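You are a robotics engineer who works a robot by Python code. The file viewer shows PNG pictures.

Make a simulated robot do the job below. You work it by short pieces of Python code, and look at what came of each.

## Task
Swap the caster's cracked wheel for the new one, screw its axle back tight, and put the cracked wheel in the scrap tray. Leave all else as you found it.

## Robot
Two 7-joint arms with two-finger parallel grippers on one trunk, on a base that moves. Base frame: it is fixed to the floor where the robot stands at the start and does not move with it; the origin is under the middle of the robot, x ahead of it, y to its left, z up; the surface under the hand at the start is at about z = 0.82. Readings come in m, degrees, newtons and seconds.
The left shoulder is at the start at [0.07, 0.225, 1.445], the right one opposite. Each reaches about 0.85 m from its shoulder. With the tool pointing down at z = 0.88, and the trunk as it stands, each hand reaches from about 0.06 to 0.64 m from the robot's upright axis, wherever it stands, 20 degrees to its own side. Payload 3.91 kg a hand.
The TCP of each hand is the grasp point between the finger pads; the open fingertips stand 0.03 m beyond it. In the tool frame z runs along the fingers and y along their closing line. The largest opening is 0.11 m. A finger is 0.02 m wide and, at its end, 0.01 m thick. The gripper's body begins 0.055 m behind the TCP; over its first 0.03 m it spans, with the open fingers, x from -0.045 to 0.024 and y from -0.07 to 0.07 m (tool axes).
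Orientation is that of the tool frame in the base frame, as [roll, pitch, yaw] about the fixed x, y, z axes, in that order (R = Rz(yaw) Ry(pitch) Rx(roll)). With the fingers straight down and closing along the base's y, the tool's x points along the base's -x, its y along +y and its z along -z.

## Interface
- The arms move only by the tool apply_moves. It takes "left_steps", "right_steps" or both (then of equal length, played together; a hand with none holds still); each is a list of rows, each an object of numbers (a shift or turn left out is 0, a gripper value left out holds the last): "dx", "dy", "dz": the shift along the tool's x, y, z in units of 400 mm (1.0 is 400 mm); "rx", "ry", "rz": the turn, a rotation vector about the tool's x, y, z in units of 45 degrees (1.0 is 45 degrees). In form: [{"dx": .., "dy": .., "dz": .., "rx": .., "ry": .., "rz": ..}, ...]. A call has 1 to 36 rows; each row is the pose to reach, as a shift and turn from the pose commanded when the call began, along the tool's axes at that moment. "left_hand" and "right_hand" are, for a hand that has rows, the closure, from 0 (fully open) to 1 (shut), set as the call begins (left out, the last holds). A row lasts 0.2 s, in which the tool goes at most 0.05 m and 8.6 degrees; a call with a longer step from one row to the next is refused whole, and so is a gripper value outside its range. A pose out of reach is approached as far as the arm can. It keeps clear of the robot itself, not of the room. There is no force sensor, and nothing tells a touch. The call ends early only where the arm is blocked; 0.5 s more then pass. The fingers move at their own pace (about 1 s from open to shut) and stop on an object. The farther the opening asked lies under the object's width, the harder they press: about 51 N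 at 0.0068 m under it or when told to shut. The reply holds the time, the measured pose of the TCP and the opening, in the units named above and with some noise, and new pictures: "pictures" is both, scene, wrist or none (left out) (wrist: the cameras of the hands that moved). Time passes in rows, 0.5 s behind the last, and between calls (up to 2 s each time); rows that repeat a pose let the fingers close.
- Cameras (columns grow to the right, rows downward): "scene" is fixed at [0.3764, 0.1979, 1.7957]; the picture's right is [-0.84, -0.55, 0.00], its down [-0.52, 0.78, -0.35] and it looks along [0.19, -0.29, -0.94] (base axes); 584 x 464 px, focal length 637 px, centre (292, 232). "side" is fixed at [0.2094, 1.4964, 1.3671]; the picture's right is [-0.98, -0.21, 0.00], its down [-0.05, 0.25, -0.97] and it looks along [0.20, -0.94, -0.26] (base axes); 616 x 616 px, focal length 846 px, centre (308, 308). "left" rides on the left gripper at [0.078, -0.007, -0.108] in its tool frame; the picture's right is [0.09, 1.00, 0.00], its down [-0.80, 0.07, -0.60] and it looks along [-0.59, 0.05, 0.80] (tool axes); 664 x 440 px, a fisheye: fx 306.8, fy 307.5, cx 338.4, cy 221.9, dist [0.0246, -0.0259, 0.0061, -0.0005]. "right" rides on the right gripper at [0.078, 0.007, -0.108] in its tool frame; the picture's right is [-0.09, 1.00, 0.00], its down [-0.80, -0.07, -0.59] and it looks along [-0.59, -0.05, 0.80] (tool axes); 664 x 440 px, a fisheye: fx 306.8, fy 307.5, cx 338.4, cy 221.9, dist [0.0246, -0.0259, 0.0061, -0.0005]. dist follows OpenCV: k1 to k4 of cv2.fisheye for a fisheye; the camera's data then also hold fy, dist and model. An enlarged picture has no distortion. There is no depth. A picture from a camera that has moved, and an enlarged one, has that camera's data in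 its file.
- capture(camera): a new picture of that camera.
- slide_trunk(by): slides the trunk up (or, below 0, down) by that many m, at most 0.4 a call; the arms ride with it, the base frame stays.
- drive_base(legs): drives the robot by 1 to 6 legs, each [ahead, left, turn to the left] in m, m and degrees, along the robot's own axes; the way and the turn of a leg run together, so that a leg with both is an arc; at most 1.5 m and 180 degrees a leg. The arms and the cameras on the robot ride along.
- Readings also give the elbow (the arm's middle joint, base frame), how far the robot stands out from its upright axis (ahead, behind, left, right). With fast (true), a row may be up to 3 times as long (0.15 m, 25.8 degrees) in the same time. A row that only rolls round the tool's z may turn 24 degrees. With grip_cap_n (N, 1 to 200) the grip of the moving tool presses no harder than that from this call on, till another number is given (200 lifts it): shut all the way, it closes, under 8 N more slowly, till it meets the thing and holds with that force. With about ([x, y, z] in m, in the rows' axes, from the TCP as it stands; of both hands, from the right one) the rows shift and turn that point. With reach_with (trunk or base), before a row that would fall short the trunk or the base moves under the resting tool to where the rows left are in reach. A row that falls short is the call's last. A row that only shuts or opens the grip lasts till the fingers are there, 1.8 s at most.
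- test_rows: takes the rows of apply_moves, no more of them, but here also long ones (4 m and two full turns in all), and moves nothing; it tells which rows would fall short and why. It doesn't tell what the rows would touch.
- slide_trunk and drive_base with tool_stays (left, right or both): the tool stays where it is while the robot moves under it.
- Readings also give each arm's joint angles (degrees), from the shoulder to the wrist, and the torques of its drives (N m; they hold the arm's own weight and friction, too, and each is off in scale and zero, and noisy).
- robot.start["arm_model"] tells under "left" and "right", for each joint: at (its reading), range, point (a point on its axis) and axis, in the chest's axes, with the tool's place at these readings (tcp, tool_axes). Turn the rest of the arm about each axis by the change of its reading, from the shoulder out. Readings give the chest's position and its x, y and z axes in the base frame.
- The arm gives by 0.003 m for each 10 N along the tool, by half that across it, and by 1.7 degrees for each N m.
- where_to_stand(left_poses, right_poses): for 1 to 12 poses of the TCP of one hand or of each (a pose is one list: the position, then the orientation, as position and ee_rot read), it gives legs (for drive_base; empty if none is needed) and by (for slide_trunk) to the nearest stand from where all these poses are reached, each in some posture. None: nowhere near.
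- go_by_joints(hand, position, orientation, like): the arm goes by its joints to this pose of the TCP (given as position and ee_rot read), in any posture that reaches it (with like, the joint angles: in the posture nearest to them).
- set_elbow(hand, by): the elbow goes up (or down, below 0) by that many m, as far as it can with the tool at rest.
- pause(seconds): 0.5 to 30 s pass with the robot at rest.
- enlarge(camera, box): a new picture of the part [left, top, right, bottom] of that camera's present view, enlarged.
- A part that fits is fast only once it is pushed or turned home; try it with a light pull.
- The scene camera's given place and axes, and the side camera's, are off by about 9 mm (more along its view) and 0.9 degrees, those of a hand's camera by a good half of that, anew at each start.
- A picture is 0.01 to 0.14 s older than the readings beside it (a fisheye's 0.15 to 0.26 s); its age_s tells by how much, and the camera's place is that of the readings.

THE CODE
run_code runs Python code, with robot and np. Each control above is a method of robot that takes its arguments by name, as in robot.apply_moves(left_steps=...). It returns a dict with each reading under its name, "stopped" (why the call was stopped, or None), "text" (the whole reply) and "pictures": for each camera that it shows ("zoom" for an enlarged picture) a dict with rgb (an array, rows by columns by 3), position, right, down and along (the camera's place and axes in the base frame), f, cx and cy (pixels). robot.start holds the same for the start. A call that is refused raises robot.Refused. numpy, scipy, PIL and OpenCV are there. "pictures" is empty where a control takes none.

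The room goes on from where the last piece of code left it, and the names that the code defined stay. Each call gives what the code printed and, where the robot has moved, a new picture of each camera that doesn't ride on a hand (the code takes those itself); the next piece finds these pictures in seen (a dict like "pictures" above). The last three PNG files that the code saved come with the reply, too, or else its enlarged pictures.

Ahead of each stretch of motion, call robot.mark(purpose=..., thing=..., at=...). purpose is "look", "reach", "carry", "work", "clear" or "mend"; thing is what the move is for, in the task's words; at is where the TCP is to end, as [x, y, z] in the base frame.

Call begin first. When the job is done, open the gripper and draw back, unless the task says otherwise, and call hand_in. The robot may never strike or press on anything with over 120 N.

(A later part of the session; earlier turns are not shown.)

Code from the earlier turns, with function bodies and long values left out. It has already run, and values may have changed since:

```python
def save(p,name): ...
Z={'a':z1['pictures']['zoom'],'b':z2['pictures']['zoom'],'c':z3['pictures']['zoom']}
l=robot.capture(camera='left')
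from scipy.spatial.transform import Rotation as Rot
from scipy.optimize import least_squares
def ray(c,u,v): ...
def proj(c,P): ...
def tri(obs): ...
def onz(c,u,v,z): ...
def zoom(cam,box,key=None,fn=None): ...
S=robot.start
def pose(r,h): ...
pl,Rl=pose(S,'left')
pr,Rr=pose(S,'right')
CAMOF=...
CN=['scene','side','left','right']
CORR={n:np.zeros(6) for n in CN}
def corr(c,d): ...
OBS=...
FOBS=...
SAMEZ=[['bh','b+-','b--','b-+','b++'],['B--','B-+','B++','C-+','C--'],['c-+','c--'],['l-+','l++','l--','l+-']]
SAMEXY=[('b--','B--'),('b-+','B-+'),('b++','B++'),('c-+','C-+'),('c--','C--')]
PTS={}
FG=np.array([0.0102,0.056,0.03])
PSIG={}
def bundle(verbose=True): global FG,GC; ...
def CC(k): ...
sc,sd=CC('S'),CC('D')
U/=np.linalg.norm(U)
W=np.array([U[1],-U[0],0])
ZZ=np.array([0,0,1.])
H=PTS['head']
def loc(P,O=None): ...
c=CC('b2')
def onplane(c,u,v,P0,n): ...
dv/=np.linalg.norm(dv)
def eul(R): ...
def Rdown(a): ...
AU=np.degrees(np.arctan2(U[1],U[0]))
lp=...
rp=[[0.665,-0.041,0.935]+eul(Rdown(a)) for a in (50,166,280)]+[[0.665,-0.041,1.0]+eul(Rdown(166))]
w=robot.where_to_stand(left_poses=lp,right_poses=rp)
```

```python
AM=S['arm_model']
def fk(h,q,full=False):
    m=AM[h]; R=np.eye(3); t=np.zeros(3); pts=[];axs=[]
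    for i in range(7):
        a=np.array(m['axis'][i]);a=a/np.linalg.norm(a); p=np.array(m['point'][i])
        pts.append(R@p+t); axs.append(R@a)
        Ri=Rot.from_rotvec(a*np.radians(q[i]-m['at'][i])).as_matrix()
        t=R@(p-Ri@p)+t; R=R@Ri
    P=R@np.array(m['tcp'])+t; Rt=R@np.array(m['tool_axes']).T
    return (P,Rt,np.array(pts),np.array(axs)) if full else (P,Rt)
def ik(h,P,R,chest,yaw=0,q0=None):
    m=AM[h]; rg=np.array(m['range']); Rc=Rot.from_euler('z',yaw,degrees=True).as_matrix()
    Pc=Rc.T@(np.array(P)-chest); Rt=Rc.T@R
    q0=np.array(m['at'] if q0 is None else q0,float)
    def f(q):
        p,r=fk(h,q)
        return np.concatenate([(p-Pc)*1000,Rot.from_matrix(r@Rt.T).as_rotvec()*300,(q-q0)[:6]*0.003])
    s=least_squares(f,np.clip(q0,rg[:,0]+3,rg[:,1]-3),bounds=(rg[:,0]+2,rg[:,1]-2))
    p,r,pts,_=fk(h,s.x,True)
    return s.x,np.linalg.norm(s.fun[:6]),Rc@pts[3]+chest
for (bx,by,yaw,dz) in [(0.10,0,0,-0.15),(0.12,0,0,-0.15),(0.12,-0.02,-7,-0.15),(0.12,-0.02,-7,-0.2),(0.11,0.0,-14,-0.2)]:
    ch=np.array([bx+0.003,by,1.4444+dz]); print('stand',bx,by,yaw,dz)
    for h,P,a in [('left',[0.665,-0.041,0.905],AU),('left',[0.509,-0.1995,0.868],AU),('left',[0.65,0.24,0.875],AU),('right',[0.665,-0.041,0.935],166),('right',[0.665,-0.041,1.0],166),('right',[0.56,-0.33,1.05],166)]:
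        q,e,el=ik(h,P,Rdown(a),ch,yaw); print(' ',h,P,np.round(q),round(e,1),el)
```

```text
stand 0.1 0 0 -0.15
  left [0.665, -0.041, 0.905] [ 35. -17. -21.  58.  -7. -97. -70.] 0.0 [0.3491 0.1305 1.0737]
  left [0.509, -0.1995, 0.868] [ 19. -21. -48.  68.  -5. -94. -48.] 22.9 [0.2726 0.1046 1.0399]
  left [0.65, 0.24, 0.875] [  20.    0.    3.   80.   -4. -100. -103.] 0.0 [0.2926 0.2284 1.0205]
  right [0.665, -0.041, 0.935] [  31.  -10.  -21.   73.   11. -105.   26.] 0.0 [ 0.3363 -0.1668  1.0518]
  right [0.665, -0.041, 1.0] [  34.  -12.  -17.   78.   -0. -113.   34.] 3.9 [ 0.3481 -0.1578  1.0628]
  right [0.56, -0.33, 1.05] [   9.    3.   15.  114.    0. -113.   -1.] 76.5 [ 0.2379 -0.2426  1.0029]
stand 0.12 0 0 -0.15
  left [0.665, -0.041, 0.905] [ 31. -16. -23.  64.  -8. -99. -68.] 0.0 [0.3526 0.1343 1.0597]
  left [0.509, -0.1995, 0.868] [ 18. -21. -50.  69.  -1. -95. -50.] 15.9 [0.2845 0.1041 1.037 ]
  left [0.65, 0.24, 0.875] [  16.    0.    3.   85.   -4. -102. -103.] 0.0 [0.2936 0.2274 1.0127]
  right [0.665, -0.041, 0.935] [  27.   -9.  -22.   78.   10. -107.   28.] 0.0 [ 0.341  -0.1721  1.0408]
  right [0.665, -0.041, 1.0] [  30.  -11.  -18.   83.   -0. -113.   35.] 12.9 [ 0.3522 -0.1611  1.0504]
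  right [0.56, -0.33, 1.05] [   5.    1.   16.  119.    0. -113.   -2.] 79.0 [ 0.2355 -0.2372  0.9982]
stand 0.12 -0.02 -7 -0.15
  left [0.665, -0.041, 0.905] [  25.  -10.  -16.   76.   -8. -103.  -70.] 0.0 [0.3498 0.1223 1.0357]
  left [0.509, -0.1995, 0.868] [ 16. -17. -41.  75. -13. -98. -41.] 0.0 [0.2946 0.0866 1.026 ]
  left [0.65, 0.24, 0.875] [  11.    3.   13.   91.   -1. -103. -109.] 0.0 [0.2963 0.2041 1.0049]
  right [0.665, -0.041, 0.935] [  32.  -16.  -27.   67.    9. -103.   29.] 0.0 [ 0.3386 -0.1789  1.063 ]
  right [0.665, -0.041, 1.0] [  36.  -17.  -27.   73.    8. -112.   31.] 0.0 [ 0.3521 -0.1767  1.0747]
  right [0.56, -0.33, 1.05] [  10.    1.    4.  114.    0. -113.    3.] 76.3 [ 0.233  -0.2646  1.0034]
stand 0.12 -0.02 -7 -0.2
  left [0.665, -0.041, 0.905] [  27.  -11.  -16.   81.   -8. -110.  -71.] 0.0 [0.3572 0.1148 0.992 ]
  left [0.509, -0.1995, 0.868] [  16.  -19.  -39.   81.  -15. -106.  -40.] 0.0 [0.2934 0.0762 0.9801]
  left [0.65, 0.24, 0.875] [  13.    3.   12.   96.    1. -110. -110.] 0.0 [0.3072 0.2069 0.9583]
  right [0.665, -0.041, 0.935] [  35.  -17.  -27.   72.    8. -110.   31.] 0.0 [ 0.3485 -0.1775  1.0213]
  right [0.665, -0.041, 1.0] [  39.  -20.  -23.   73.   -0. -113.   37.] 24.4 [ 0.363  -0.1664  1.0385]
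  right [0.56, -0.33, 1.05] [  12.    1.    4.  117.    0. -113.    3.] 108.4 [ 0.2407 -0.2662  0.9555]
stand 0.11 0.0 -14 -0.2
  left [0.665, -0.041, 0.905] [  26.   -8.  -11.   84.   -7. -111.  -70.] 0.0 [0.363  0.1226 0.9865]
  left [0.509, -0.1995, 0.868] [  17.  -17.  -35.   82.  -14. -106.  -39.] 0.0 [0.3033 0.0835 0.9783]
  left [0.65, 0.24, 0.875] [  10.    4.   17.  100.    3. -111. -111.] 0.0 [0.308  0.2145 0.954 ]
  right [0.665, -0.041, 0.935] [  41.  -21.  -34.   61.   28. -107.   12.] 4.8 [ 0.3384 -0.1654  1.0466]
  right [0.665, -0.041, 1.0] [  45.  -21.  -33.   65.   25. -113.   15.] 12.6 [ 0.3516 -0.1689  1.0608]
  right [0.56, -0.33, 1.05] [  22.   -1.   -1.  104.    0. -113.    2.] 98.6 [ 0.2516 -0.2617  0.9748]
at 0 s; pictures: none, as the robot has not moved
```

```python
def margin(h,q):
    rg=np.array(AM[h]['range']); return np.min(np.minimum(q-rg[:,0],rg[:,1]-q)[[1,3,4,5]]-[0,30,0,0])
T=[('left',[0.665,-0.041,0.905],AU),('left',[0.675,0.0,0.95],AU),('left',[0.509,-0.1995,0.868],AU+20),('left',[0.65,0.24,0.875],AU),('right',[0.665,-0.041,0.935],166),('right',[0.665,-0.041,1.0],166),('right',[0.6,-0.33,1.01],166)]
out=[]
for bx in (0.11,0.13):
  for by in (0,-0.03):
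    for yaw in (0,-5,-10):
      for dz in (0,-0.04,-0.08):
        ch=np.array([bx+0.003,by,1.4444+dz]); ms=[];es=[]
        for h,P,a in T:
            q,e,el=ik(h,P,Rdown(a),ch,yaw); ms.append(margin(h,q)-e)
        out.append((min(ms),bx,by,yaw,dz,np.round(ms)))
for o in sorted(out,key=lambda o:-o[0])[:12]: print(o)
```

```text
(np.float64(6.902906730231289), 0.13, -0.03, -5, -0.04, array([14., 16.,  7., 26.,  7.,  8.,  8.]))
(np.float64(5.109146557014265), 0.13, 0, -10, -0.04, array([16., 17.,  6., 25.,  5.,  7.,  9.]))
(np.float64(5.044616111825089), 0.11, -0.03, -5, -0.04, array([13., 16.,  5., 27.,  5.,  7.,  9.]))
(np.float64(4.669807008467017), 0.13, -0.03, -5, 0, array([14., 17.,  5., 27.,  5.,  8., 14.]))
(np.float64(4.1171305168394525), 0.11, 0, -10, -0.08, array([15., 16.,  6., 23.,  4.,  5.,  4.]))
(np.float64(3.416375626042804), 0.13, 0, -10, 0, array([15., 18.,  4., 27.,  3.,  6., 15.]))
(np.float64(3.004701077708678), 0.11, 0, -10, -0.04, array([15., 17.,  5., 26.,  3.,  5., 10.]))
(np.float64(2.8481595616375817), 0.13, 0, -10, -0.08, array([15., 14.,  7., 22.,  6.,  7.,  3.]))
(np.float64(2.7689547790198574), 0.13, -0.03, 0, -0.04, array([11., 13.,  3., 25., 11., 13.,  7.]))
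(np.float64(2.763848764308829), 0.11, -0.03, -5, 0, array([12., 16.,  3., 28.,  3.,  6., 15.]))
(np.float64(2.5747742070381525), 0.13, -0.03, -10, -0.08, array([17., 13., 11., 23.,  3.,  4.,  3.]))
(np.float64(2.523556967483466), 0.11, -0.03, -5, -0.08, array([13., 15.,  7., 24.,  6.,  7.,  3.]))
at 0 s; pictures: none, as the robot has not moved
```

```python
print(l.keys())
for i in range(5):
    r=robot.capture(camera='right'); p=r['pictures']['right']; print(p['position'],p['along'],r.get('right_position'),r.get('t'))
CMD={'left':(pl.copy(),Rdown(180)),'right':(pr.copy(),Rdown(180))}
LOG=[]
def rows_for(h,poses):
    P0,R0_=CMD[h]; out=[]
    for P,R in poses:
        d=R0_.T@(np.array(P)-P0)/0.4; rv=np.degrees(Rot.from_matrix(R0_.T@R).as_rotvec())/45
        out.append(dict(dx=float(d[0]),dy=float(d[1]),dz=float(d[2]),rx=float(rv[0]),ry=float(rv[1]),rz=float(rv[2])))
    return out
def azim(R): return np.degrees(np.arctan2(R[1,0],R[0,0]))%360
def path(h,way,step=0.035,astep=8.0,n=None,ease=True):
    # way: list of (P,azimuth deg); smooth polyline with rounded corners, eased
    P0,R0_=CMD[h]; a0=azim(R0_)
    K=np.array([list(P0)+[a0]]+[list(P)+[a] for P,a in way],float)
    seg=np.maximum(np.linalg.norm(np.diff(K[:,:3],axis=0),axis=1)/step,abs(np.diff(K[:,3]))/astep)+1e-9
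    s=np.concatenate([[0],np.cumsum(seg)]); 
    if n is None: n=max(1,int(np.ceil(s[-1]*(1.2 if ease else 1))))
    t=np.arange(1,n+1)/n
    if ease: t=t-0.18*np.sin(2*np.pi*t)/(2*np.pi)*1.0
    X=np.stack([np.interp(t*s[-1],s,K[:,j]) for j in range(4)],1)
    return [(x[:3],Rdown(x[3])) for x in X]
def brief(r):
    for h in ('left','right'):
        print(h,np.array(r[h+'_position']),r[h+'_ee_rot'],'w',r[h+'_grip_width'],'q',r[h+'_joint angles'],'tq',r[h+'_joint torques'])
    print('t',r['t'],'stopped',r['stopped'],'chest',r['chest position'],'base',r['robot x, y, heading'])
def move(left=None,right=None,lh=None,rh=None,quiet=False,**kw):
    a={}
    if left is not None and right is not None:
        n=max(len(left),len(right)); left=left+[left[-1]]*(n-len(left)); right=right+[right[-1]]*(n-len(right))
    if left is not None: a['left_steps']=rows_for('left',left)
    if right is not None: a['right_steps']=rows_for('right',right)
    if lh is not None: a['left_hand']=lh
    if rh is not None: a['right_hand']=rh
    r=robot.apply_moves(**a,**kw); LOG.append(r)
    for h,ps in (('left',left),('right',right)):
        if ps is not None:
            CMD[h]=(np.array(ps[-1][0],float),ps[-1][1])
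            p,R=pose(r,h)
            if not quiet: print(h,'err mm',(p-CMD[h][0])*1000,'deg',np.degrees(Rot.from_matrix(R@CMD[h][1].T).as_rotvec()))
    if r['stopped']: print('STOPPED',r['text'])
    elif not quiet: brief(r)
    return r
def test(left=None,right=None):
    a={}
    if left is not None: a['left_steps']=rows_for('left',left)
    if right is not None: a['right_steps']=rows_for('right',right)
    print(robot.test_rows(**a)['text'])
def clos(w): return float(np.clip(1-w/0.11,0,1))
# poses wanted after the drive -> poses before it
DR=np.array([0.125,-0.025,0]); DY=-5; Rz=Rot.from_euler('z',DY,degrees=True).as_matrix()
def before(P): return Rz.T@(np.array(P)-DR)
Pr=before(H-0.06*W-0.05*U+[0,0,0.10]); Pl=before([0.52,0.23,1.05]); print(Pr,Pl)
rp=path('right',[(Pr,166-DY)],n=12); lp=path('left',[(Pl,130)],n=12)
test(left=lp,right=rp)
```

```text
dict_keys(['stopped', 'text', 'taken', 'pictures'])
[ 0.4098 -0.3637  1.1208] [ 0.5909 -0.0521 -0.8051] None None
[ 0.4098 -0.3637  1.1208] [ 0.5909 -0.0521 -0.8051] None None
[ 0.4098 -0.3637  1.1208] [ 0.5909 -0.0521 -0.8051] None None
[ 0.4098 -0.3637  1.1208] [ 0.5909 -0.0521 -0.8051] None None
[ 0.4098 -0.3637  1.1208] [ 0.5909 -0.0521 -0.8051] None None
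[ 0.4728 -0.0101  1.0135] [0.3713 0.2885 1.05  ]
left hand would fall short: row 1, 2, 3, 4, 5, 6, 7, 8, 9, 10, 11, 12 (row 1: the arm would meet the robot's body; short by 0.011 m and 3.0 degrees; another posture of the arm reaches the last pose; with reach_with the robot looks for a place from which the rows are in reach)
right hand would fall short: row 3, 4, 5, 6, 7, 8, 9, 10, 11, 12 (row 3: the arm would meet the robot's body; short by 0.019 m and 0.0 degrees; another posture of the arm reaches the last pose; with reach_with the robot looks for a place from which the rows are in reach)
at 0 s; pictures: scene, side
```

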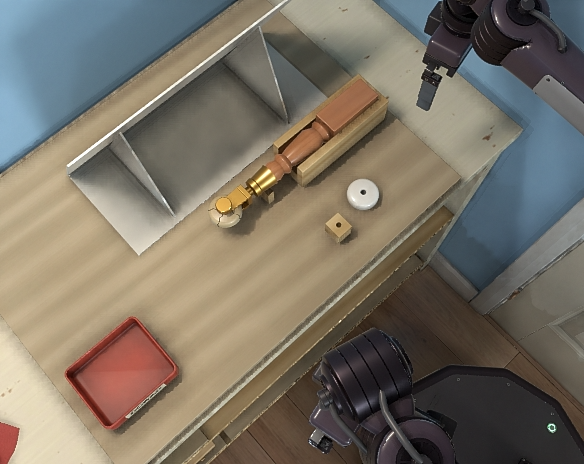

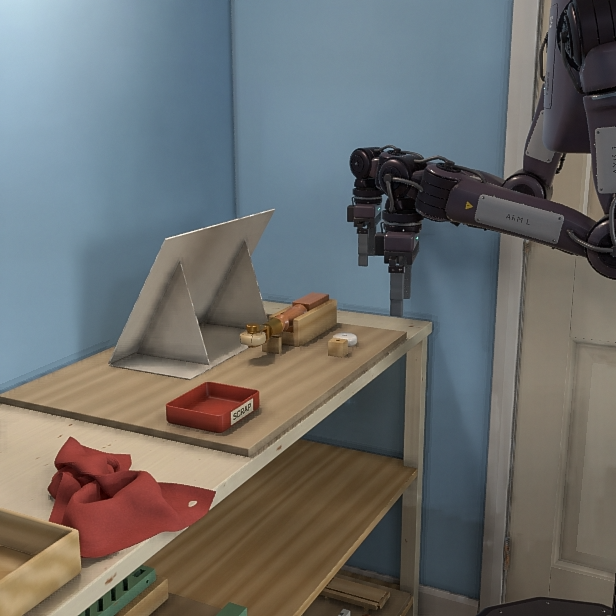

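```python
def t1(h,way,n=12):
    r=robot.test_rows(**{h+'_steps':rows_for(h,path(h,way,n=n))}); print(h,[(np.round(P,3),a) for P,a in way],'->',r['text'][:260])
t1('left',[(Pl,180)])
t1('left',[(Pl,130)])
t1('left',[(pl,130)])
t1('left',[([0.42,0.29,1.03],180)])
t1('left',[([0.42,0.29,1.03],130)])
t1('left',[([0.45,0.29,1.0],100)])
t1('right',[(Pr,180)])
t1('right',[([0.52,-0.1,1.0],180)])
t1('right',[([0.5,-0.2,1.0],180)])
t1('right',[(pr,260)])
t1('right',[(pr,60)],n=16)
```

```text
left [(array([0.371, 0.288, 1.05 ]), 180)] -> left hand would fall short: row 3, 4, 5, 6, 7, 8, 9, 10, 11, 12 (row 3: the arm would meet the robot's body; short by 0.015 m and 0.0 degrees; another posture of the arm reaches the last pose; with reach_with the robot looks for a place from which the rows are
left [(array([0.371, 0.288, 1.05 ]), 130)] -> left hand would fall short: row 1, 2, 3, 4, 5, 6, 7, 8, 9, 10, 11, 12 (row 1: the arm would meet the robot's body; short by 0.011 m and 3.0 degrees; another posture of the arm reaches the last pose; with reach_with the robot looks for a place from which the ro
left [(array([0.36 , 0.106, 1.035]), 130)] -> left hand would fall short: row 2, 3, 4, 5, 6, 7, 8, 9, 10, 11, 12 (row 2: the arm would meet the robot's body; short by 0.0 m and 6.0 degrees; another posture of the arm reaches the last pose; with reach_with the robot looks for a place from which the rows ar
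left [(array([0.42, 0.29, 1.03]), 180)] -> left hand would fall short: row 3, 4, 5, 6, 7, 8, 9, 10, 11, 12 (row 3: the arm would meet the robot's body; short by 0.015 m and 0.0 degrees; another posture of the arm reaches the last pose; with reach_with the robot looks for a place from which the rows are
left [(array([0.42, 0.29, 1.03]), 130)] -> left hand would fall short: row 1, 2, 3, 4, 5, 6, 7, 8, 9, 10, 11, 12 (row 1: the arm would meet the robot's body; short by 0.012 m and 3.0 degrees; another posture of the arm reaches the last pose; with reach_with the robot looks for a place from which the ro
left [(array([0.45, 0.29, 1.  ]), 100)] -> left hand would fall short: row 1, 2, 3, 4, 5, 6, 7, 8, 9, 10, 11, 12 (row 1: the arm would meet the robot's body; short by 0.012 m and 5.0 degrees; another posture of the arm reaches the last pose; with reach_with the robot looks for a place from which the ro
right [(array([ 0.473, -0.01 ,  1.014]), 180)] -> right hand would fall short: row 3, 4, 5, 6, 7, 8, 9, 10, 11, 12 (row 3: the arm would meet the robot's body; short by 0.01 m and 0.0 degrees; another posture of the arm reaches the last pose; with reach_with the robot looks for a place from which the rows are
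right [(array([ 0.52, -0.1 ,  1.  ]), 180)] -> right hand would fall short: row 5, 6, 7, 8, 9, 10, 11, 12 (row 5: the arm would meet the robot's body; short by 0.016 m and 0.0 degrees; another posture of the arm reaches the last pose; with reach_with the robot looks for a place from which the rows are in r
right [(array([ 0.5, -0.2,  1. ]), 180)] -> right hand would fall short: row 7, 8, 9, 10, 11, 12 (row 7: the arm would meet the robot's body; short by 0.008 m and 0.0 degrees; another posture of the arm reaches the last pose; with reach_with the robot looks for a place from which the rows are in reach)
right [(array([ 0.488, -0.371,  1.013]), 260)] -> every row is in reach
right [(array([ 0.488, -0.371,  1.013]), 60)] -> right hand would fall short: row 3, 4, 5, 6, 7, 8, 9, 10, 11, 12, 13, 14, 15, 16 (row 3: the arm would meet the robot's body; short by 0.0 m and 7.0 degrees; another posture of the arm reaches the last pose; with reach_with the robot looks for a place from whi
at 0 s; pictures: scene, side
```

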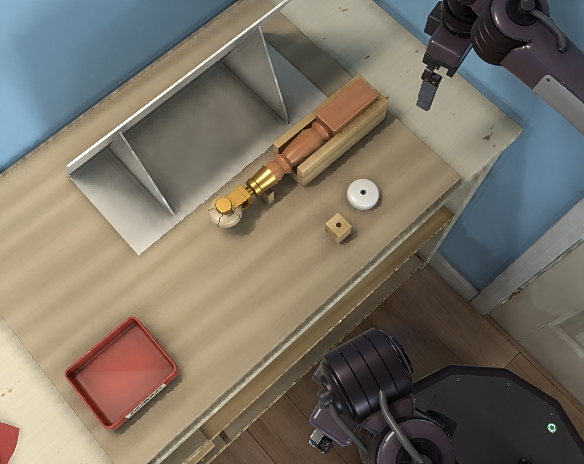

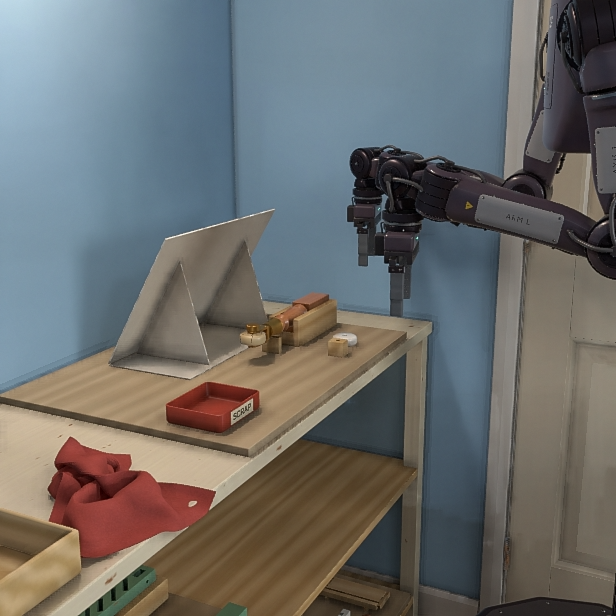

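```python
ch0=np.array(S['chest position'])
def t2(h,way,n=None):
    r=robot.test_rows(**{h+'_steps':rows_for(h,path(h,way,step=0.06,astep=20,n=n))}); t=r['text']; 
    i=t.find('(row'); print(h,[(np.round(P,3).tolist(),a) for P,a in way],'->',t[i:i+90] if i>0 else t[:60])
for z in (1.0,0.98,0.96,0.935,0.91):
    P=[0.488,-0.371,z]; print(np.round(ik('right',P,Rdown(180),ch0)[0])); t2('right',[(P,180),(P,100)])
for z in (1.02,1.0,0.98,0.96):
    P=[0.36,0.106,z]; print(np.round(ik('left',P,Rdown(180),ch0)[0])); t2('left',[(P,180),(P,100)])
for (bx,by,yaw,dz) in [(0.125,-0.025,-5,0),(0.125,-0.025,-5,-0.04),(0.13,-0.03,0,0)]:
    ch=np.array([bx+0.003,by,1.4444+dz]); print('stand',bx,by,yaw,dz)
    for h,P,a in T:
        q,e,el=ik(h,P,Rdown(a),ch,yaw); print(' ',h,P,np.round(q),round(e,1),el)
```

```text
[ 12.   6.  13.  85.  22. -99. -36.]
right [([0.488, -0.371, 1.0], 180), ([0.488, -0.371, 1.0], 100)] -> (row 2: the arm would meet the robot's body; short by 0.0 m and 4.0 degrees; another postu
[ 12.   5.  14.  82.  22. -96. -36.]
right [([0.488, -0.371, 0.98], 180), ([0.488, -0.371, 0.98], 100)] -> (row 5: the arm would meet the robot's body; short by 0.0 m and 18.0 degrees; another post
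[ 12.   4.  15.  79.  22. -92. -37.]
right [([0.488, -0.371, 0.96], 180), ([0.488, -0.371, 0.96], 100)] -> every row is in reach
[ 13.   3.  16.  75.  20. -88. -37.]
right [([0.488, -0.371, 0.935], 180), ([0.488, -0.371, 0.935], 100)] -> every row is in reach
[ 14.   2.  18.  70.  19. -84. -36.]
right [([0.488, -0.371, 0.91], 180), ([0.488, -0.371, 0.91], 100)] -> every row is in reach
[ -12.    1.  -18.  115.  -11. -103.   29.]
left [([0.36, 0.106, 1.02], 180), ([0.36, 0.106, 1.02], 100)] -> (row 2: the arm would meet the robot's body; short by 0.0 m and 14.0 degrees; another post
[ -12.    2.  -18.  112.  -11. -100.   29.]
left [([0.36, 0.106, 1.0], 180), ([0.36, 0.106, 1.0], 100)] -> (row 3: the arm would meet the robot's body; short by 0.0 m and 18.0 degrees; another post
[-12.   3. -18. 109. -11. -97.  30.]
left [([0.36, 0.106, 0.98], 180), ([0.36, 0.106, 0.98], 100)] -> (row 3: the arm would meet the robot's body; short by 0.0 m and 6.0 degrees; another postu
[-12.   3. -19. 106. -11. -94.  30.]
left [([0.36, 0.106, 0.96], 180), ([0.36, 0.106, 0.96], 100)] -> every row is in reach
stand 0.125 -0.025 -5 0
  left [0.665, -0.041, 0.905] [ 27. -10. -20.  49.  -5. -78. -72.] 0.0 [0.3594 0.1236 1.1915]
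  left [0.675, 0.0, 0.95] [ 24.  -7. -16.  62.  -7. -87. -75.] 0.0 [0.3467 0.1424 1.1802]
  left [0.509, -0.1995, 0.868] [ 19. -20. -45.  45.  -2. -72. -29.] 0.0 [0.309  0.0709 1.1878]
  left [0.65, 0.24, 0.875] [  13.    4.   10.   64.   -8.  -78. -102.] 0.0 [0.3035 0.2123 1.1583]
  right [0.665, -0.041, 0.935] [ 30. -18. -23.  45.  13. -79.  25.] 0.0 [ 0.3405 -0.1694  1.2091]
  right [0.665, -0.041, 1.0] [ 28. -15. -26.  59.  12. -91.  27.] 0.0 [ 0.3339 -0.1797  1.2012]
  right [0.6, -0.33, 1.01] [  11.    3.   -1.   89.   19. -101.   -9.] 0.0 [ 0.2493 -0.2779  1.1549]
stand 0.125 -0.025 -5 -0.04
  left [0.665, -0.041, 0.905] [ 25.  -9. -20.  58.  -6. -85. -71.] 0.0 [0.3508 0.1275 1.1457]
  left [0.675, 0.0, 0.95] [ 23.  -7. -15.  69.  -7. -93. -75.] 0.0 [0.3437 0.141  1.139 ]
  left [0.509, -0.1995, 0.868] [ 17. -17. -46.  56.  -5. -80. -26.] 0.0 [0.3021 0.084  1.1395]
  left [0.65, 0.24, 0.875] [  12.    3.   11.   73.   -7.  -85. -104.] 0.0 [0.2949 0.2068 1.1154]
  right [0.665, -0.041, 0.935] [ 29. -16. -26.  55.  13. -87.  26.] 0.0 [ 0.3346 -0.1762  1.1628]
  right [0.665, -0.041, 1.0] [ 29. -15. -27.  66.  11. -98.  29.] 0.0 [ 0.3361 -0.1832  1.1616]
  right [0.6, -0.33, 1.01] [  12.    5.   -1.   94.   18. -107.   -8.] 0.0 [ 0.2547 -0.2862  1.1171]
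stand 0.13 -0.03 0 0
  left [0.665, -0.041, 0.905] [ 30. -13. -24.  43.  -4. -76. -73.] 0.0 [0.3604 0.1184 1.2032]
  left [0.675, 0.0, 0.95] [ 26. -10. -20.  57.  -6. -85. -76.] 0.0 [0.3466 0.1396 1.1889]
  left [0.509, -0.1995, 0.868] [ 26. -21. -53.  38. -25. -67.  -5.] 1.8 [0.3311 0.0735 1.204 ]
  left [0.65, 0.24, 0.875] [  17.    3.    5.   60.   -8.  -77. -102.] 0.0 [0.3048 0.2146 1.1637]
  right [0.665, -0.041, 0.935] [ 25. -13. -22.  54.  14. -83.  25.] 0.0 [ 0.3399 -0.1776  1.1906]
  right [0.665, -0.041, 1.0] [ 24. -11. -25.  67.  13. -94.  28.] 0.0 [ 0.3375 -0.1881  1.1863]
  right [0.6, -0.33, 1.01] [   6.    5.    4.   95.   21. -102.  -11.] 0.0 [ 0.2504 -0.2793  1.1498]
at 0 s; pictures: scene, side
```

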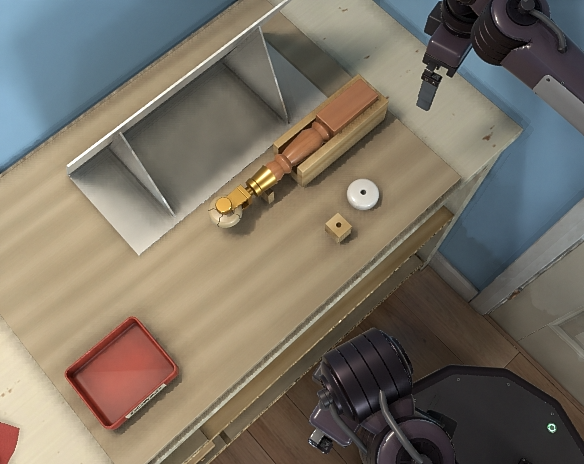

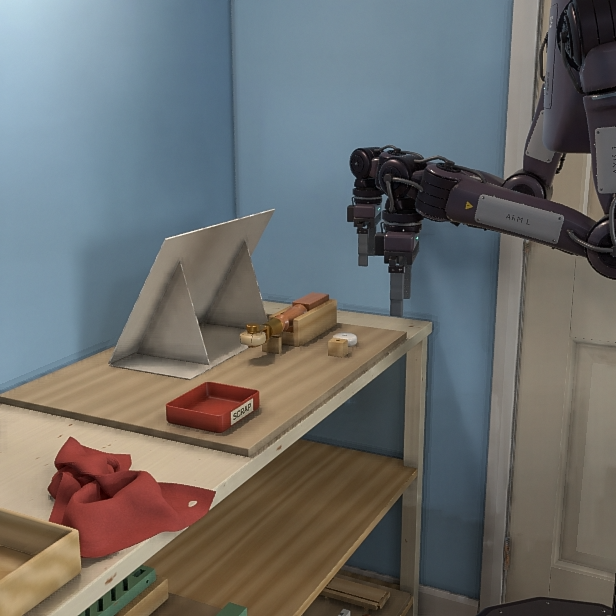

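```python
DR=np.array([0.128,-0.028,0]); DY=-5
Pr=before(H-0.05*W-0.03*U+[0,0,0.055]); print(Pr)
rp=path('right',[([0.49,-0.32,0.962],185),(Pr,150)],n=14); lp=path('left',[([0.365,0.13,0.955],188),([0.365,0.285,0.95],110)],n=14)
r=robot.test_rows(left_steps=rows_for('left',lp),right_steps=rows_for('right',rp)); print(r['text'])
print([np.round(azim(R)) for P,R in lp])
```

```text
[0.4826 0.0108 0.9685]
right hand would fall short: row 12 (row 12: the arm would meet the robot's body; short by 0.003 m and 0.0 degrees; another posture of the arm reaches the last pose; with reach_with the robot looks for a place from which the rows are in reach)
[np.float64(182.0), np.float64(185.0), np.float64(188.0), np.float64(182.0), np.float64(175.0), np.float64(167.0), np.float64(159.0), np.float64(150.0), np.float64(142.0), np.float64(135.0), np.float64(128.0), np.float64(122.0), np.float64(116.0), np.float64(110.0)]
at 0 s; pictures: scene, side
```

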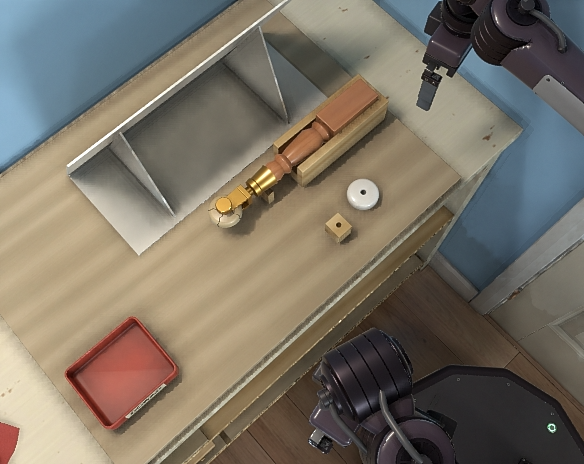

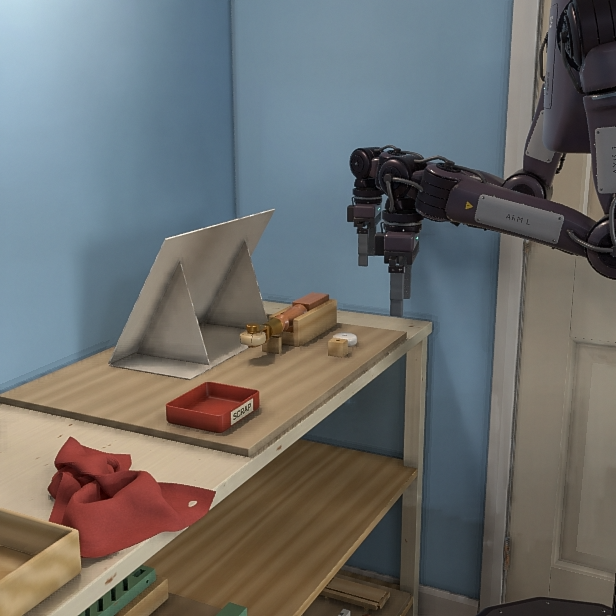

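```python
Pr=np.array([0.49,-0.02,0.96])
rp=path('right',[([0.492,-0.32,0.96],185),(Pr,150)],n=14)
r=robot.test_rows(left_steps=rows_for('left',lp),right_steps=rows_for('right',rp)); print(r['text'])
if 'short' not in r['text']:
    robot.mark(purpose='reach',thing="the caster's axle",at=Pr.tolist())
    r=move(left=lp,right=rp,lh=clos(0.075),rh=clos(0.045),pictures='wrist')
    save(r['pictures']['right'],'r.png'); save(r['pictures']['left'],'l.png')
```

```text
right hand would fall short: row 13 (row 13: the arm would meet the robot's body; short by 0.017 m and 2.0 degrees; another posture of the arm reaches the last pose; with reach_with the robot looks for a place from which the rows are in reach)
at 0 s; pictures: scene, side
```

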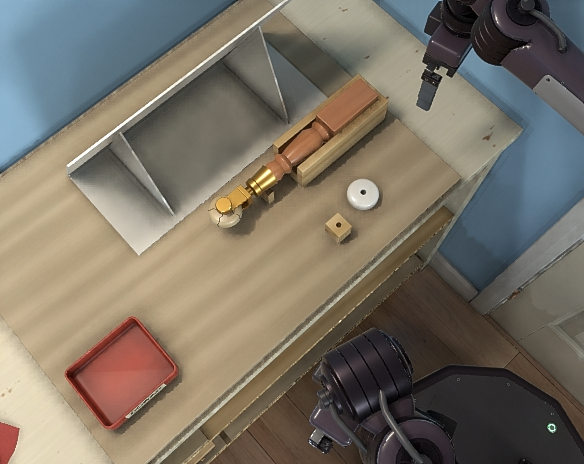

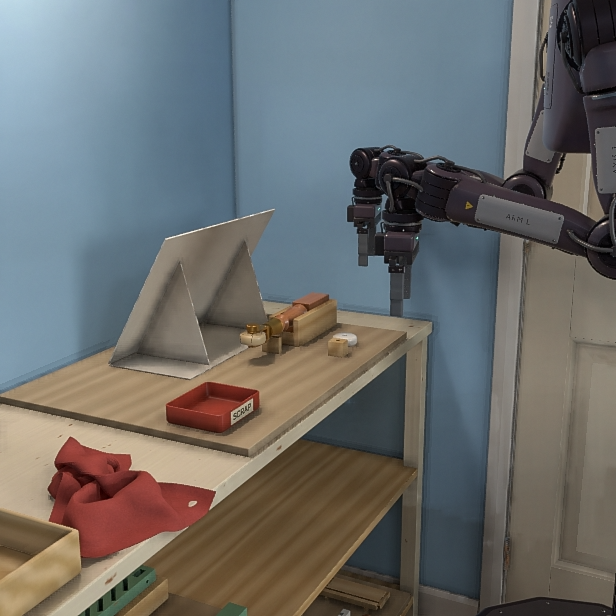

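```python
def t3(h,way,n=None,step=0.04):
    ps=path(h,way,step=step,astep=20,n=n)
    r=robot.test_rows(**{h+'_steps':rows_for(h,ps)}); t=r['text']; print(h,len(ps),'->',t[:200])
for DR,DY in [(np.array([0.128,-0.028,0]),-5),(np.array([0.128,-0.035,0]),-2),(np.array([0.125,-0.045,0]),0)]:
    Rz=Rot.from_euler('z',DY,degrees=True).as_matrix(); print(DR,DY,before(H))
    A=before(H); A[2]=0.935
    t3('right',[([0.492,-0.32,0.96],185),(A+[-0.03,-0.05,0.025],150),(A,50),(A+[0,0,0.001],295)],n=36)
    t3('left',[([0.365,0.13,0.955],188),([0.365,0.285,0.95],110),(before([0.665,-0.041,0.905]),AU-DY),(before([0.509,-0.1995,0.868]),AU-DY)],n=36)
```

```text
[ 0.128 -0.028  0.   ] -5 [0.5367 0.0325 0.9135]
right 36 -> right hand would fall short: row 12, 19, 20 (row 12: the arm would meet the robot's body; short by 0.009 m and 1.0 degrees; another posture of the arm reaches the last pose; with reach_with the robot 
left 36 -> left hand would fall short: row 32, 34, 35, 36 (row 32: the arm would meet the robot's body; short by 0.017 m and 0.0 degrees; the last pose is in reach with the trunk moved by -0.1 m; with reach_with
[ 0.128 -0.035  0.   ] -2 [0.5374 0.0114 0.9135]
right 36 -> right hand would fall short: row 12, 19 (row 12: the arm would meet the robot's body; short by 0.007 m and 1.0 degrees; another posture of the arm reaches the last pose; with reach_with the robot look
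left 36 -> left hand would fall short: row 31, 33, 34, 35, 36 (row 31: the arm would meet the robot's body; short by 0.018 m and 0.0 degrees; the last pose is in reach with the trunk moved by -0.1 m; with reach_
[ 0.125 -0.045  0.   ] 0 [0.5405 0.0026 0.9135]
right 36 -> right hand would fall short: row 12 (row 12: the arm would meet the robot's body; short by 0.008 m and 1.0 degrees; another posture of the arm reaches the last pose; with reach_with the robot looks fo
left 36 -> left hand would fall short: row 30, 32, 33, 34, 35, 36 (row 30: the arm would meet the robot's body; short by 0.01 m and 0.0 degrees; the last pose is in reach with the trunk moved by -0.1 m; with rea
at 0 s; pictures: scene, side
```

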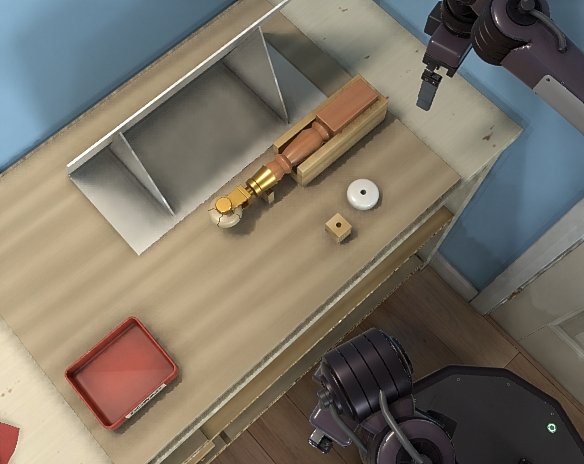

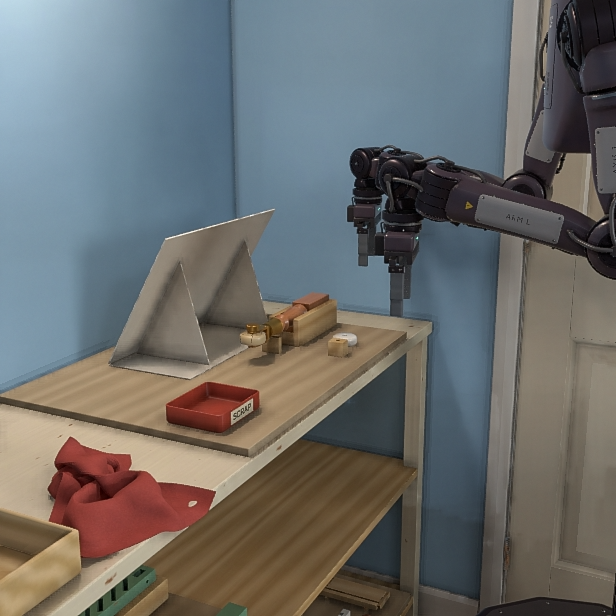

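```python
import re
def t3(h,way,n=None,step=0.04):
    ps=path(h,way,step=step,astep=20,n=n)
    r=robot.test_rows(**{h+'_steps':rows_for(h,ps)}); t=r['text']
    m=re.search(r'short: row ([\d, ]+)\(row \d+: ([^;]*)',t)
    if m:
        ii=[int(x) for x in m.group(1).replace(' ','').split(',')]
        print('  ',h,len(ps),m.group(2),ii,[(np.round(ps[i-1][0],3).tolist(),round(azim(ps[i-1][1]))) for i in ii[:1]+ii[-1:]])
    else: print('  ',h,t[:80])
for DR,DY,dz in [(np.array([0.128,-0.028,0]),-5,0.03),(np.array([0.128,-0.028,0]),-5,0.06),(np.array([0.11,-0.03,0]),-5,0.06),(np.array([0.11,-0.03,0]),-8,0.08),(np.array([0.11,-0.04,0]),-3,0.06)]:
    Rz=Rot.from_euler('z',DY,degrees=True).as_matrix(); print(DR,DY,dz,before(H))
    A=before(H); A[2]=0.935+dz; up=np.array([0,0,dz])
    t3('right',[([0.50,-0.32,0.96],185),(A+[-0.02,-0.10,0.0],130),(A,50),(A+[0,0,0.001],295)],n=36)
    t3('left',[([0.365,0.13,0.955],188),([0.365,0.285,0.95],110),(before([0.665,-0.041,0.905])+up,AU-DY),(before([0.509,-0.1995,0.868])+up,AU-DY)],n=36)
```

```text
[ 0.128 -0.028  0.   ] -5 0.03 [0.5367 0.0325 0.9135]
   right 36 the arm would meet the robot's body [12, 18, 19] [([0.515, -0.093, 0.964], 136), ([0.537, 0.033, 0.965], 67)]
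   left 36 the arm would meet the robot's body [31, 36] [([0.451, -0.069, 0.913], 81), ([0.394, -0.138, 0.898], 81)]
[ 0.128 -0.028  0.   ] -5 0.06 [0.5367 0.0325 0.9135]
   right 36 the arm would meet the robot's body [14, 17, 18, 19, 20] [([0.521, -0.047, 0.995], 113), ([0.537, 0.033, 0.995], 82)]
   left 36 the arm would meet the robot's body [30] [([0.463, -0.055, 0.946], 81), ([0.463, -0.055, 0.946], 81)]
[ 0.11 -0.03  0.  ] -5 0.06 [0.5545 0.0361 0.9135]
   right 36 the arm would meet the robot's body [13, 18, 19, 20] [([0.534, -0.065, 0.995], 130), ([0.554, 0.036, 0.995], 81)]
   left 36 the arm would meet the robot's body [31, 36] [([0.469, -0.065, 0.943], 81), ([0.412, -0.134, 0.928], 81)]
[ 0.11 -0.03  0.  ] -8 0.08 [0.5518 0.065  0.9135]
   right 36 the arm would meet the robot's body [9, 10, 11, 12, 13, 14, 15, 16, 17, 18, 19, 20, 21, 22, 23, 24, 25, 26, 27, 28, 29, 30, 31, 32, 33, 34, 35, 36] [([0.516, -0.173, 0.988], 157), ([0.552, 0.065, 1.016], 295)]
   left 36 the arm would meet the robot's body [30] [([0.482, -0.028, 0.966], 84), ([0.482, -0.028, 0.966], 84)]
[ 0.11 -0.04  0.  ] -3 0.06 [0.5549 0.0267 0.9135]
   right 36 the arm would meet the robot's body [14, 18, 19] [([0.539, -0.051, 0.995], 112), ([0.555, 0.027, 0.995], 67)]
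   left 36 the arm would meet the robot's body [30, 36] [([0.48, -0.056, 0.946], 79), ([0.407, -0.138, 0.928], 79)]
at 0 s; pictures: scene, side
```

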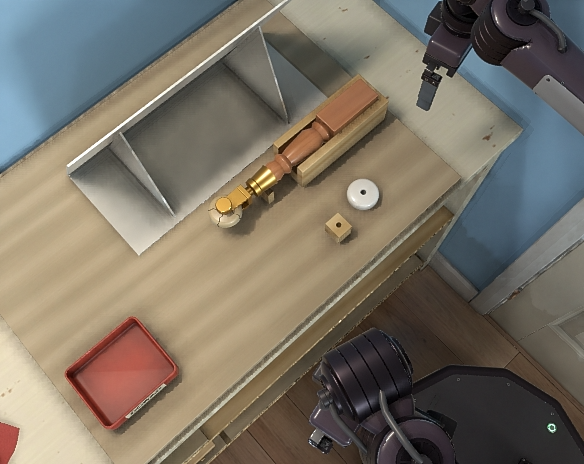

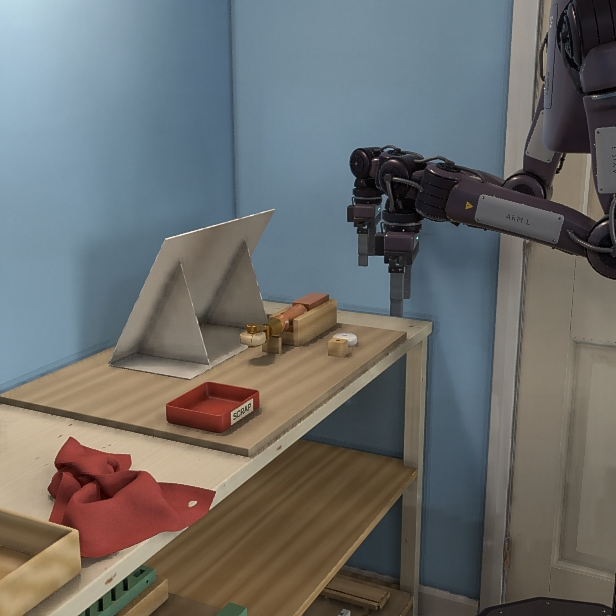

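```python
def ik2(h,P,R,chest,yaw=0,j2=0):
    m=AM[h]; rg=np.array(m['range']); Rc=Rot.from_euler('z',yaw,degrees=True).as_matrix()
    Pc=Rc.T@(np.array(P)-chest); Rt=Rc.T@R
    q0=np.array([25,j2,-45,55,-25 if h=='left' else 25,-80,-60 if h=='left' else 0],float)
    def f(q):
        p,r=fk(h,q)
        return np.concatenate([(p-Pc)*1000,Rot.from_matrix(r@Rt.T).as_rotvec()*300,[(q[1]-j2)*0.1]])
    s=least_squares(f,q0,bounds=(rg[:,0]+2,rg[:,1]-2))
    p,r,pts,_=fk(h,s.x,True)
    return s.x,np.linalg.norm(s.fun[:6]),pts[3]
for (bx,by,yaw,dz) in [(0.125,-0.03,-3,-0.03)]:
    ch=np.array([bx+0.003,by,1.4444+dz]); print('stand',bx,by,yaw,dz)
    for h,P,a in T:
      for j2 in (-10,-3,4):
        q,e,el=ik2(h,P,Rdown(a),ch,yaw,j2); print(' ',h,P,np.round(q),round(e,1),el)
for h,P in (('right',pr),('left',pl)):
    for j2 in (0,7,15,22,30):
        q,e,el=ik2(h,P,Rdown(180),ch0,0,j2); print(' ',h,P,np.round(q),round(e,1),el)
```

```text
stand 0.125 -0.03 -3 -0.03
  left [0.665, -0.041, 0.905] [ 27. -10. -21.  54.  -9. -83. -69.] 0.0 [ 0.2164  0.1667 -0.2533]
  left [0.665, -0.041, 0.905] [ 51.  -3. -53.  32. -66. -49.  -1.] 0.0 [ 0.3053  0.1942 -0.179 ]
  left [0.665, -0.041, 0.905] [ 51.  -3. -53.  32. -66. -49.  -0.] 0.0 [ 0.3053  0.1943 -0.179 ]
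  left [0.675, 0.0, 0.95] [  25.  -10.  -21.   64.   26.  -91. -104.] 0.0 [ 0.2077  0.1668 -0.2582]
  left [0.675, 0.0, 0.95] [ 37.  -3. -17.  50. -68. -81. -18.] 0.0 [ 0.2618  0.2043 -0.2269]
  left [0.675, 0.0, 0.95] [ 51.   4. -47.  43. -79. -52.   7.] 0.0 [ 0.3074  0.2323 -0.1789]
  left [0.509, -0.1995, 0.868] [ 26. -17. -50.  47. -36. -73.   6.] 0.0 [ 0.2035  0.1248 -0.2472]
  left [0.509, -0.1995, 0.868] [ 26. -17. -50.  47. -36. -73.   6.] 0.0 [ 0.2035  0.1248 -0.2472]
  left [0.509, -0.1995, 0.868] [ 26. -17. -50.  47. -36. -73.   6.] 0.1 [ 0.2035  0.1248 -0.2472]
  left [0.65, 0.24, 0.875] [  24.   -9.   17.   59.   58.  -73. -170.] 0.0 [ 0.2064  0.187  -0.2628]
  left [0.65, 0.24, 0.875] [  18.   -3.    9.   65.   36.  -80. -145.] 0.0 [ 0.1758  0.2134 -0.2794]
  left [0.65, 0.24, 0.875] [ 14.   4.   9.  69. -13. -83. -99.] 0.0 [ 0.1569  0.2501 -0.2854]
  right [0.665, -0.041, 0.935] [ 35. -10. -23.  48. -43. -82.  79.] 0.0 [ 0.2509 -0.1641 -0.2288]
  right [0.665, -0.041, 0.935] [ 53.  -7. -52.  31. -70. -51. 116.] 0.0 [ 0.3112 -0.1719 -0.1654]
  right [0.665, -0.041, 0.935] [ 53.  -7. -52.  31. -70. -51. 116.] 0.0 [ 0.3112 -0.1719 -0.1654]
  right [0.665, -0.041, 1.0] [ 27. -13. -25.  66.   3. -97.  35.] 0.0 [ 0.2166 -0.1465 -0.2479]
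  right [0.665, -0.041, 1.0] [ 27. -13. -25.  66.   3. -97.  35.] 0.0 [ 0.2166 -0.1466 -0.2479]
  right [0.665, -0.041, 1.0] [ 27. -13. -25.  66.   3. -97.  35.] 0.0 [ 0.2166 -0.1466 -0.2479]
  right [0.6, -0.33, 1.01] [  18.  -10.   28.   90.  -56. -110.   41.] 0.0 [ 0.1733 -0.1812 -0.277 ]
  right [0.6, -0.33, 1.01] [  11.   -3.   14.   95.  -21. -106.   17.] 0.0 [ 0.1438 -0.2133 -0.2896]
  right [0.6, -0.33, 1.01] [  10.    4.    2.   95.   14. -106.   -5.] 0.0 [ 0.1375 -0.2457 -0.2906]
  right [ 0.4883 -0.3709  1.0132] [  19.    0.   35.   82.  -54. -103.   20.] 0.0 [ 0.18   -0.2355 -0.2774]
  right [ 0.4883 -0.3709  1.0132] [  12.    7.   12.   87.   23. -101.  -36.] 0.0 [ 0.1477 -0.2647 -0.2858]
  right [ 0.4883 -0.3709  1.0132] [  18.   15.   -4.   77.   72. -106.  -72.] 0.0 [ 0.1766 -0.3003 -0.2683]
  right [ 0.4883 -0.3709  1.0132] [  21.   17.   -9.   74.   82. -110.  -79.] 0.0 [ 0.1857 -0.3112 -0.261 ]
  right [ 0.4883 -0.3709  1.0132] [  21.   17.   -9.   74.   82. -110.  -79.] 0.0 [ 0.1857 -0.3113 -0.261 ]
  left [0.3595 0.1064 1.0346] [ -12.    0.  -17.  117.  -13. -106.   29.] 0.0 [ 0.024   0.22   -0.2975]
  left [0.3595 0.1064 1.0346] [  -9.    7.  -25.  117.    9. -106.   18.] 0.0 [ 0.0368  0.254  -0.2978]
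  left [0.3595 0.1064 1.0346] [  -3.   15.  -37.  115.   37. -108.    3.] 0.0 [ 0.0694  0.292  -0.2932]
  left [0.3595 0.1064 1.0346] [   8.   22.  -51.  112.   64. -113.  -10.] 0.0 [ 0.1199  0.3239 -0.279 ]
  left [0.3595 0.1064 1.0346] [   9.   22.  -52.  112.   65. -113.  -11.] 0.0 [ 0.1223  0.3251 -0.2781]
at 0 s; pictures: none, as the robot has not moved
```

```python
def t4(h,ps):
    r=robot.test_rows(**{h+'_steps':rows_for(h,ps)}); t=r['text']
    m=re.search(r'short: row ([\d, ]+)\(row \d+: ([^;]*;[^;]*)',t)
    if m:
        ii=[int(x) for x in m.group(1).replace(' ','').split(',')]
        print('  ',h,len(ps),m.group(2),ii,[(np.round(ps[i-1][0],3).tolist(),round(azim(ps[i-1][1]))) for i in ii[:1]+ii[-1:]])
    else: print('  ',h,t[:80])
    return m is None
def lin(a,b,n): return [(np.array(a[0])+(np.array(b[0])-a[0])*t,Rdown(a[1]+(b[1]-a[1])*t)) for t in np.arange(1,n+1)/n]
for DR,DY,dzr,dzl in [(np.array([0.128,-0.02,0]),0,0,0.12),(np.array([0.128,-0.035,0]),0,0,0.10),(np.array([0.128,-0.035,0]),-2,0.0,0.08),(np.array([0.128,-0.035,0]),0,0.02,0.14)]:
    Rz=Rot.from_euler('z',DY,degrees=True).as_matrix(); print(DR,DY,before(H))
    A=before(H); A[2]=0.935+dzr; up=np.array([0,0,dzl])
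    a=([0.50,-0.32,0.96],185); b=([0.52,-0.2,0.96],150); c=(A+[0,0,0.025],60); d=(A,50)
    t4('right',lin((pr,180),a,2)+lin(a,b,4)+lin(b,c,14)+lin(c,d,2)+lin(d,(A,295),12))
    a=([0.365,0.13,0.955],188); b=([0.365,0.285,0.95],110); c=(before([0.65,0.24,0.9])+up,AU); d=(before([0.665,-0.041,0.905])+up,AU-DY); e=(before([0.509,-0.1995,0.92])+up,AU-DY); f=(before([0.509,-0.1995,0.868])+up,AU-DY)
    t4('left',lin((pl,180),a,2)+lin(a,b,4)+lin(b,c,3)+lin(c,d,9)+lin(d,e,15)+lin(e,f,3))
```

```text
[ 0.128 -0.02   0.   ] 0 [ 0.5375 -0.0224  0.9135]
   right 34 the arm would meet the robot's body; short by 0.012 m and 6.0 degrees [12] [([0.528, -0.124, 0.96], 111), ([0.528, -0.124, 0.96], 111)]
   left 36 the arm would meet the robot's body; short by 0.031 m and 0.0 degrees [14, 17, 18, 19, 20, 21, 22, 23, 24, 25, 26, 27, 28, 29, 30, 31, 32, 33, 34, 35, 36] [([0.53, 0.104, 1.023], 76), ([0.381, -0.18, 0.988], 76)]
[ 0.128 -0.035  0.   ] 0 [ 0.5375 -0.0074  0.9135]
   right 34 the arm would meet the robot's body; short by 0.014 m and 6.0 degrees [12] [([0.528, -0.117, 0.96], 111), ([0.528, -0.117, 0.96], 111)]
   left 36 the arm would meet the robot's body; short by 0.015 m and 0.0 degrees [19, 35, 36] [([0.527, -0.017, 1.006], 76), ([0.381, -0.164, 0.968], 76)]
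[ 0.128 -0.035  0.   ] -2 [0.5374 0.0114 0.9135]
   right 34 the arm would meet the robot's body; short by 0.007 m and 3.0 degrees [11, 22] [([0.526, -0.125, 0.96], 118), ([0.537, 0.011, 0.935], 50)]
   left 36 the arm would meet the robot's body; short by 0.014 m and 0.0 degrees [21, 36] [([0.507, -0.02, 0.988], 78), ([0.387, -0.151, 0.948], 78)]
[ 0.128 -0.035  0.   ] 0 [ 0.5375 -0.0074  0.9135]
   right 34 the arm would meet the robot's body; short by 0.005 m and 2.0 degrees [12] [([0.528, -0.117, 0.969], 111), ([0.528, -0.117, 0.969], 111)]
   left 36 the arm would meet the robot's body; short by 0.01 m and 0.0 degrees [13, 18, 19, 20, 21, 22, 23, 24, 25, 26, 27, 28, 29, 30, 31, 32, 33, 34, 35, 36] [([0.529, 0.15, 1.042], 76), ([0.381, -0.164, 1.008], 76)]
at 0 s; pictures: scene, side
```

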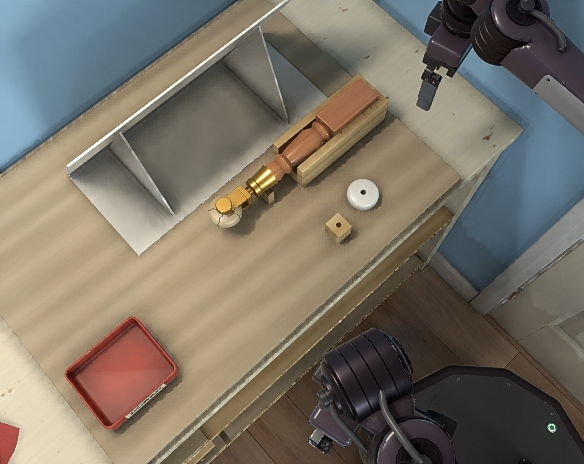

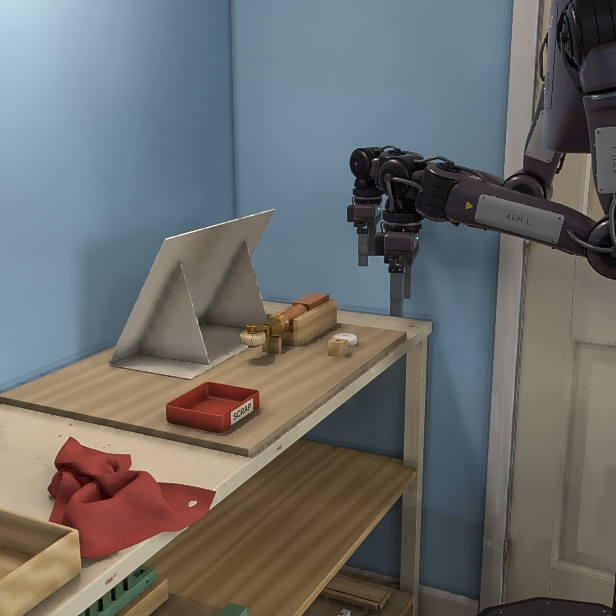

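```python
def RL(a,lean=0):
    a=np.radians(a); b=np.radians(lean); xh=np.array([np.cos(a),np.sin(a),0])
    z=-ZZ*np.cos(b)-xh*np.sin(b); x=xh*np.cos(b)-ZZ*np.sin(b); return np.stack([x,np.cross(z,x),z],1)
def lin(a,b,n):
    la=a[2] if len(a)>2 else 0; lb=b[2] if len(b)>2 else 0
    return [(np.array(a[0])+(np.array(b[0])-a[0])*t,RL(a[1]+(b[1]-a[1])*t,la+(lb-la)*t)) for t in np.arange(1,n+1)/n]
for DR,DY,dzl in [(np.array([0.128,-0.035,0]),0,0.0),(np.array([0.128,-0.035,0]),0,0.03),(np.array([0.128,-0.02,0]),0,0.03)]:
  for lean,az2 in ((15,AU),(22,AU),(22,110),(30,110)):
    Rz=Rot.from_euler('z',DY,degrees=True).as_matrix(); print(DR,DY,dzl,lean,az2)
    up=np.array([0,0,dzl])
    a=([0.365,0.13,0.955],188); b=([0.365,0.285,0.95],110); c=(before([0.65,0.24,0.9])+up,AU,lean); d=(before([0.665,-0.041,0.905])+up,AU-DY,lean); e=(before([0.509,-0.1995,0.92])+up,az2,lean); f=(before([0.509,-0.1995,0.868])+up,az2,lean)
    t4('left',lin((pl,180),a,2)+lin(a,b,4)+lin(b,c,3)+lin(c,d,9)+lin(d,e,15)+lin(e,f,3))
```

```text
[ 0.128 -0.035  0.   ] 0 0.0 15 75.8803970668651
   left 36 the arm would meet the robot's body; short by 0.017 m and 0.0 degrees [36] [([0.381, -0.164, 0.868], 76), ([0.381, -0.164, 0.868], 76)]
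[ 0.128 -0.035  0.   ] 0 0.0 22 75.8803970668651
   left 36 the arm would meet the robot's body; short by 0.009 m and 0.0 degrees [36] [([0.381, -0.164, 0.868], 76), ([0.381, -0.164, 0.868], 76)]
[ 0.128 -0.035  0.   ] 0 0.0 22 110
   left 36 the arm would meet the robot's body; short by 0.012 m and 2.0 degrees [20] [([0.516, -0.027, 0.907], 80), ([0.516, -0.027, 0.907], 80)]
[ 0.128 -0.035  0.   ] 0 0.0 30 110
   left 36 the arm would meet the robot's body; short by 0.013 m and 2.0 degrees [20] [([0.516, -0.027, 0.907], 80), ([0.516, -0.027, 0.907], 80)]
[ 0.128 -0.035  0.   ] 0 0.03 15 75.8803970668651
   left every row is in reach
[ 0.128 -0.035  0.   ] 0 0.03 22 75.8803970668651
   left every row is in reach
[ 0.128 -0.035  0.   ] 0 0.03 22 110
   left 36 the arm would meet the robot's body; short by 0.014 m and 2.0 degrees [19] [([0.527, -0.017, 0.936], 78), ([0.527, -0.017, 0.936], 78)]
[ 0.128 -0.035  0.   ] 0 0.03 30 110
   left 36 the arm would meet the robot's body; short by 0.012 m and 2.0 degrees [19] [([0.527, -0.017, 0.936], 78), ([0.527, -0.017, 0.936], 78)]
[ 0.128 -0.02   0.   ] 0 0.03 15 75.8803970668651
   left 36 the arm would meet the robot's body; short by 0.008 m and 0.0 degrees [33] [([0.381, -0.18, 0.95], 76), ([0.381, -0.18, 0.95], 76)]
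[ 0.128 -0.02   0.   ] 0 0.03 22 75.8803970668651
   left every row is in reach
[ 0.128 -0.02   0.   ] 0 0.03 22 110
   left 36 the arm would meet the robot's body; short by 0.014 m and 2.0 degrees [19] [([0.527, -0.032, 0.936], 78), ([0.527, -0.032, 0.936], 78)]
[ 0.128 -0.02   0.   ] 0 0.03 30 110
   left 36 the arm would meet the robot's body; short by 0.021 m and 6.0 degrees [7, 8, 9, 10, 11, 12, 13, 14, 15, 16, 17, 18, 19, 20, 21, 22, 23, 24, 25, 26, 27, 28, 29, 30, 31, 32, 33, 34, 35, 36] [([0.417, 0.277, 0.943], 99), ([0.381, -0.18, 0.898], 110)]
at 0 s; pictures: scene, side
```

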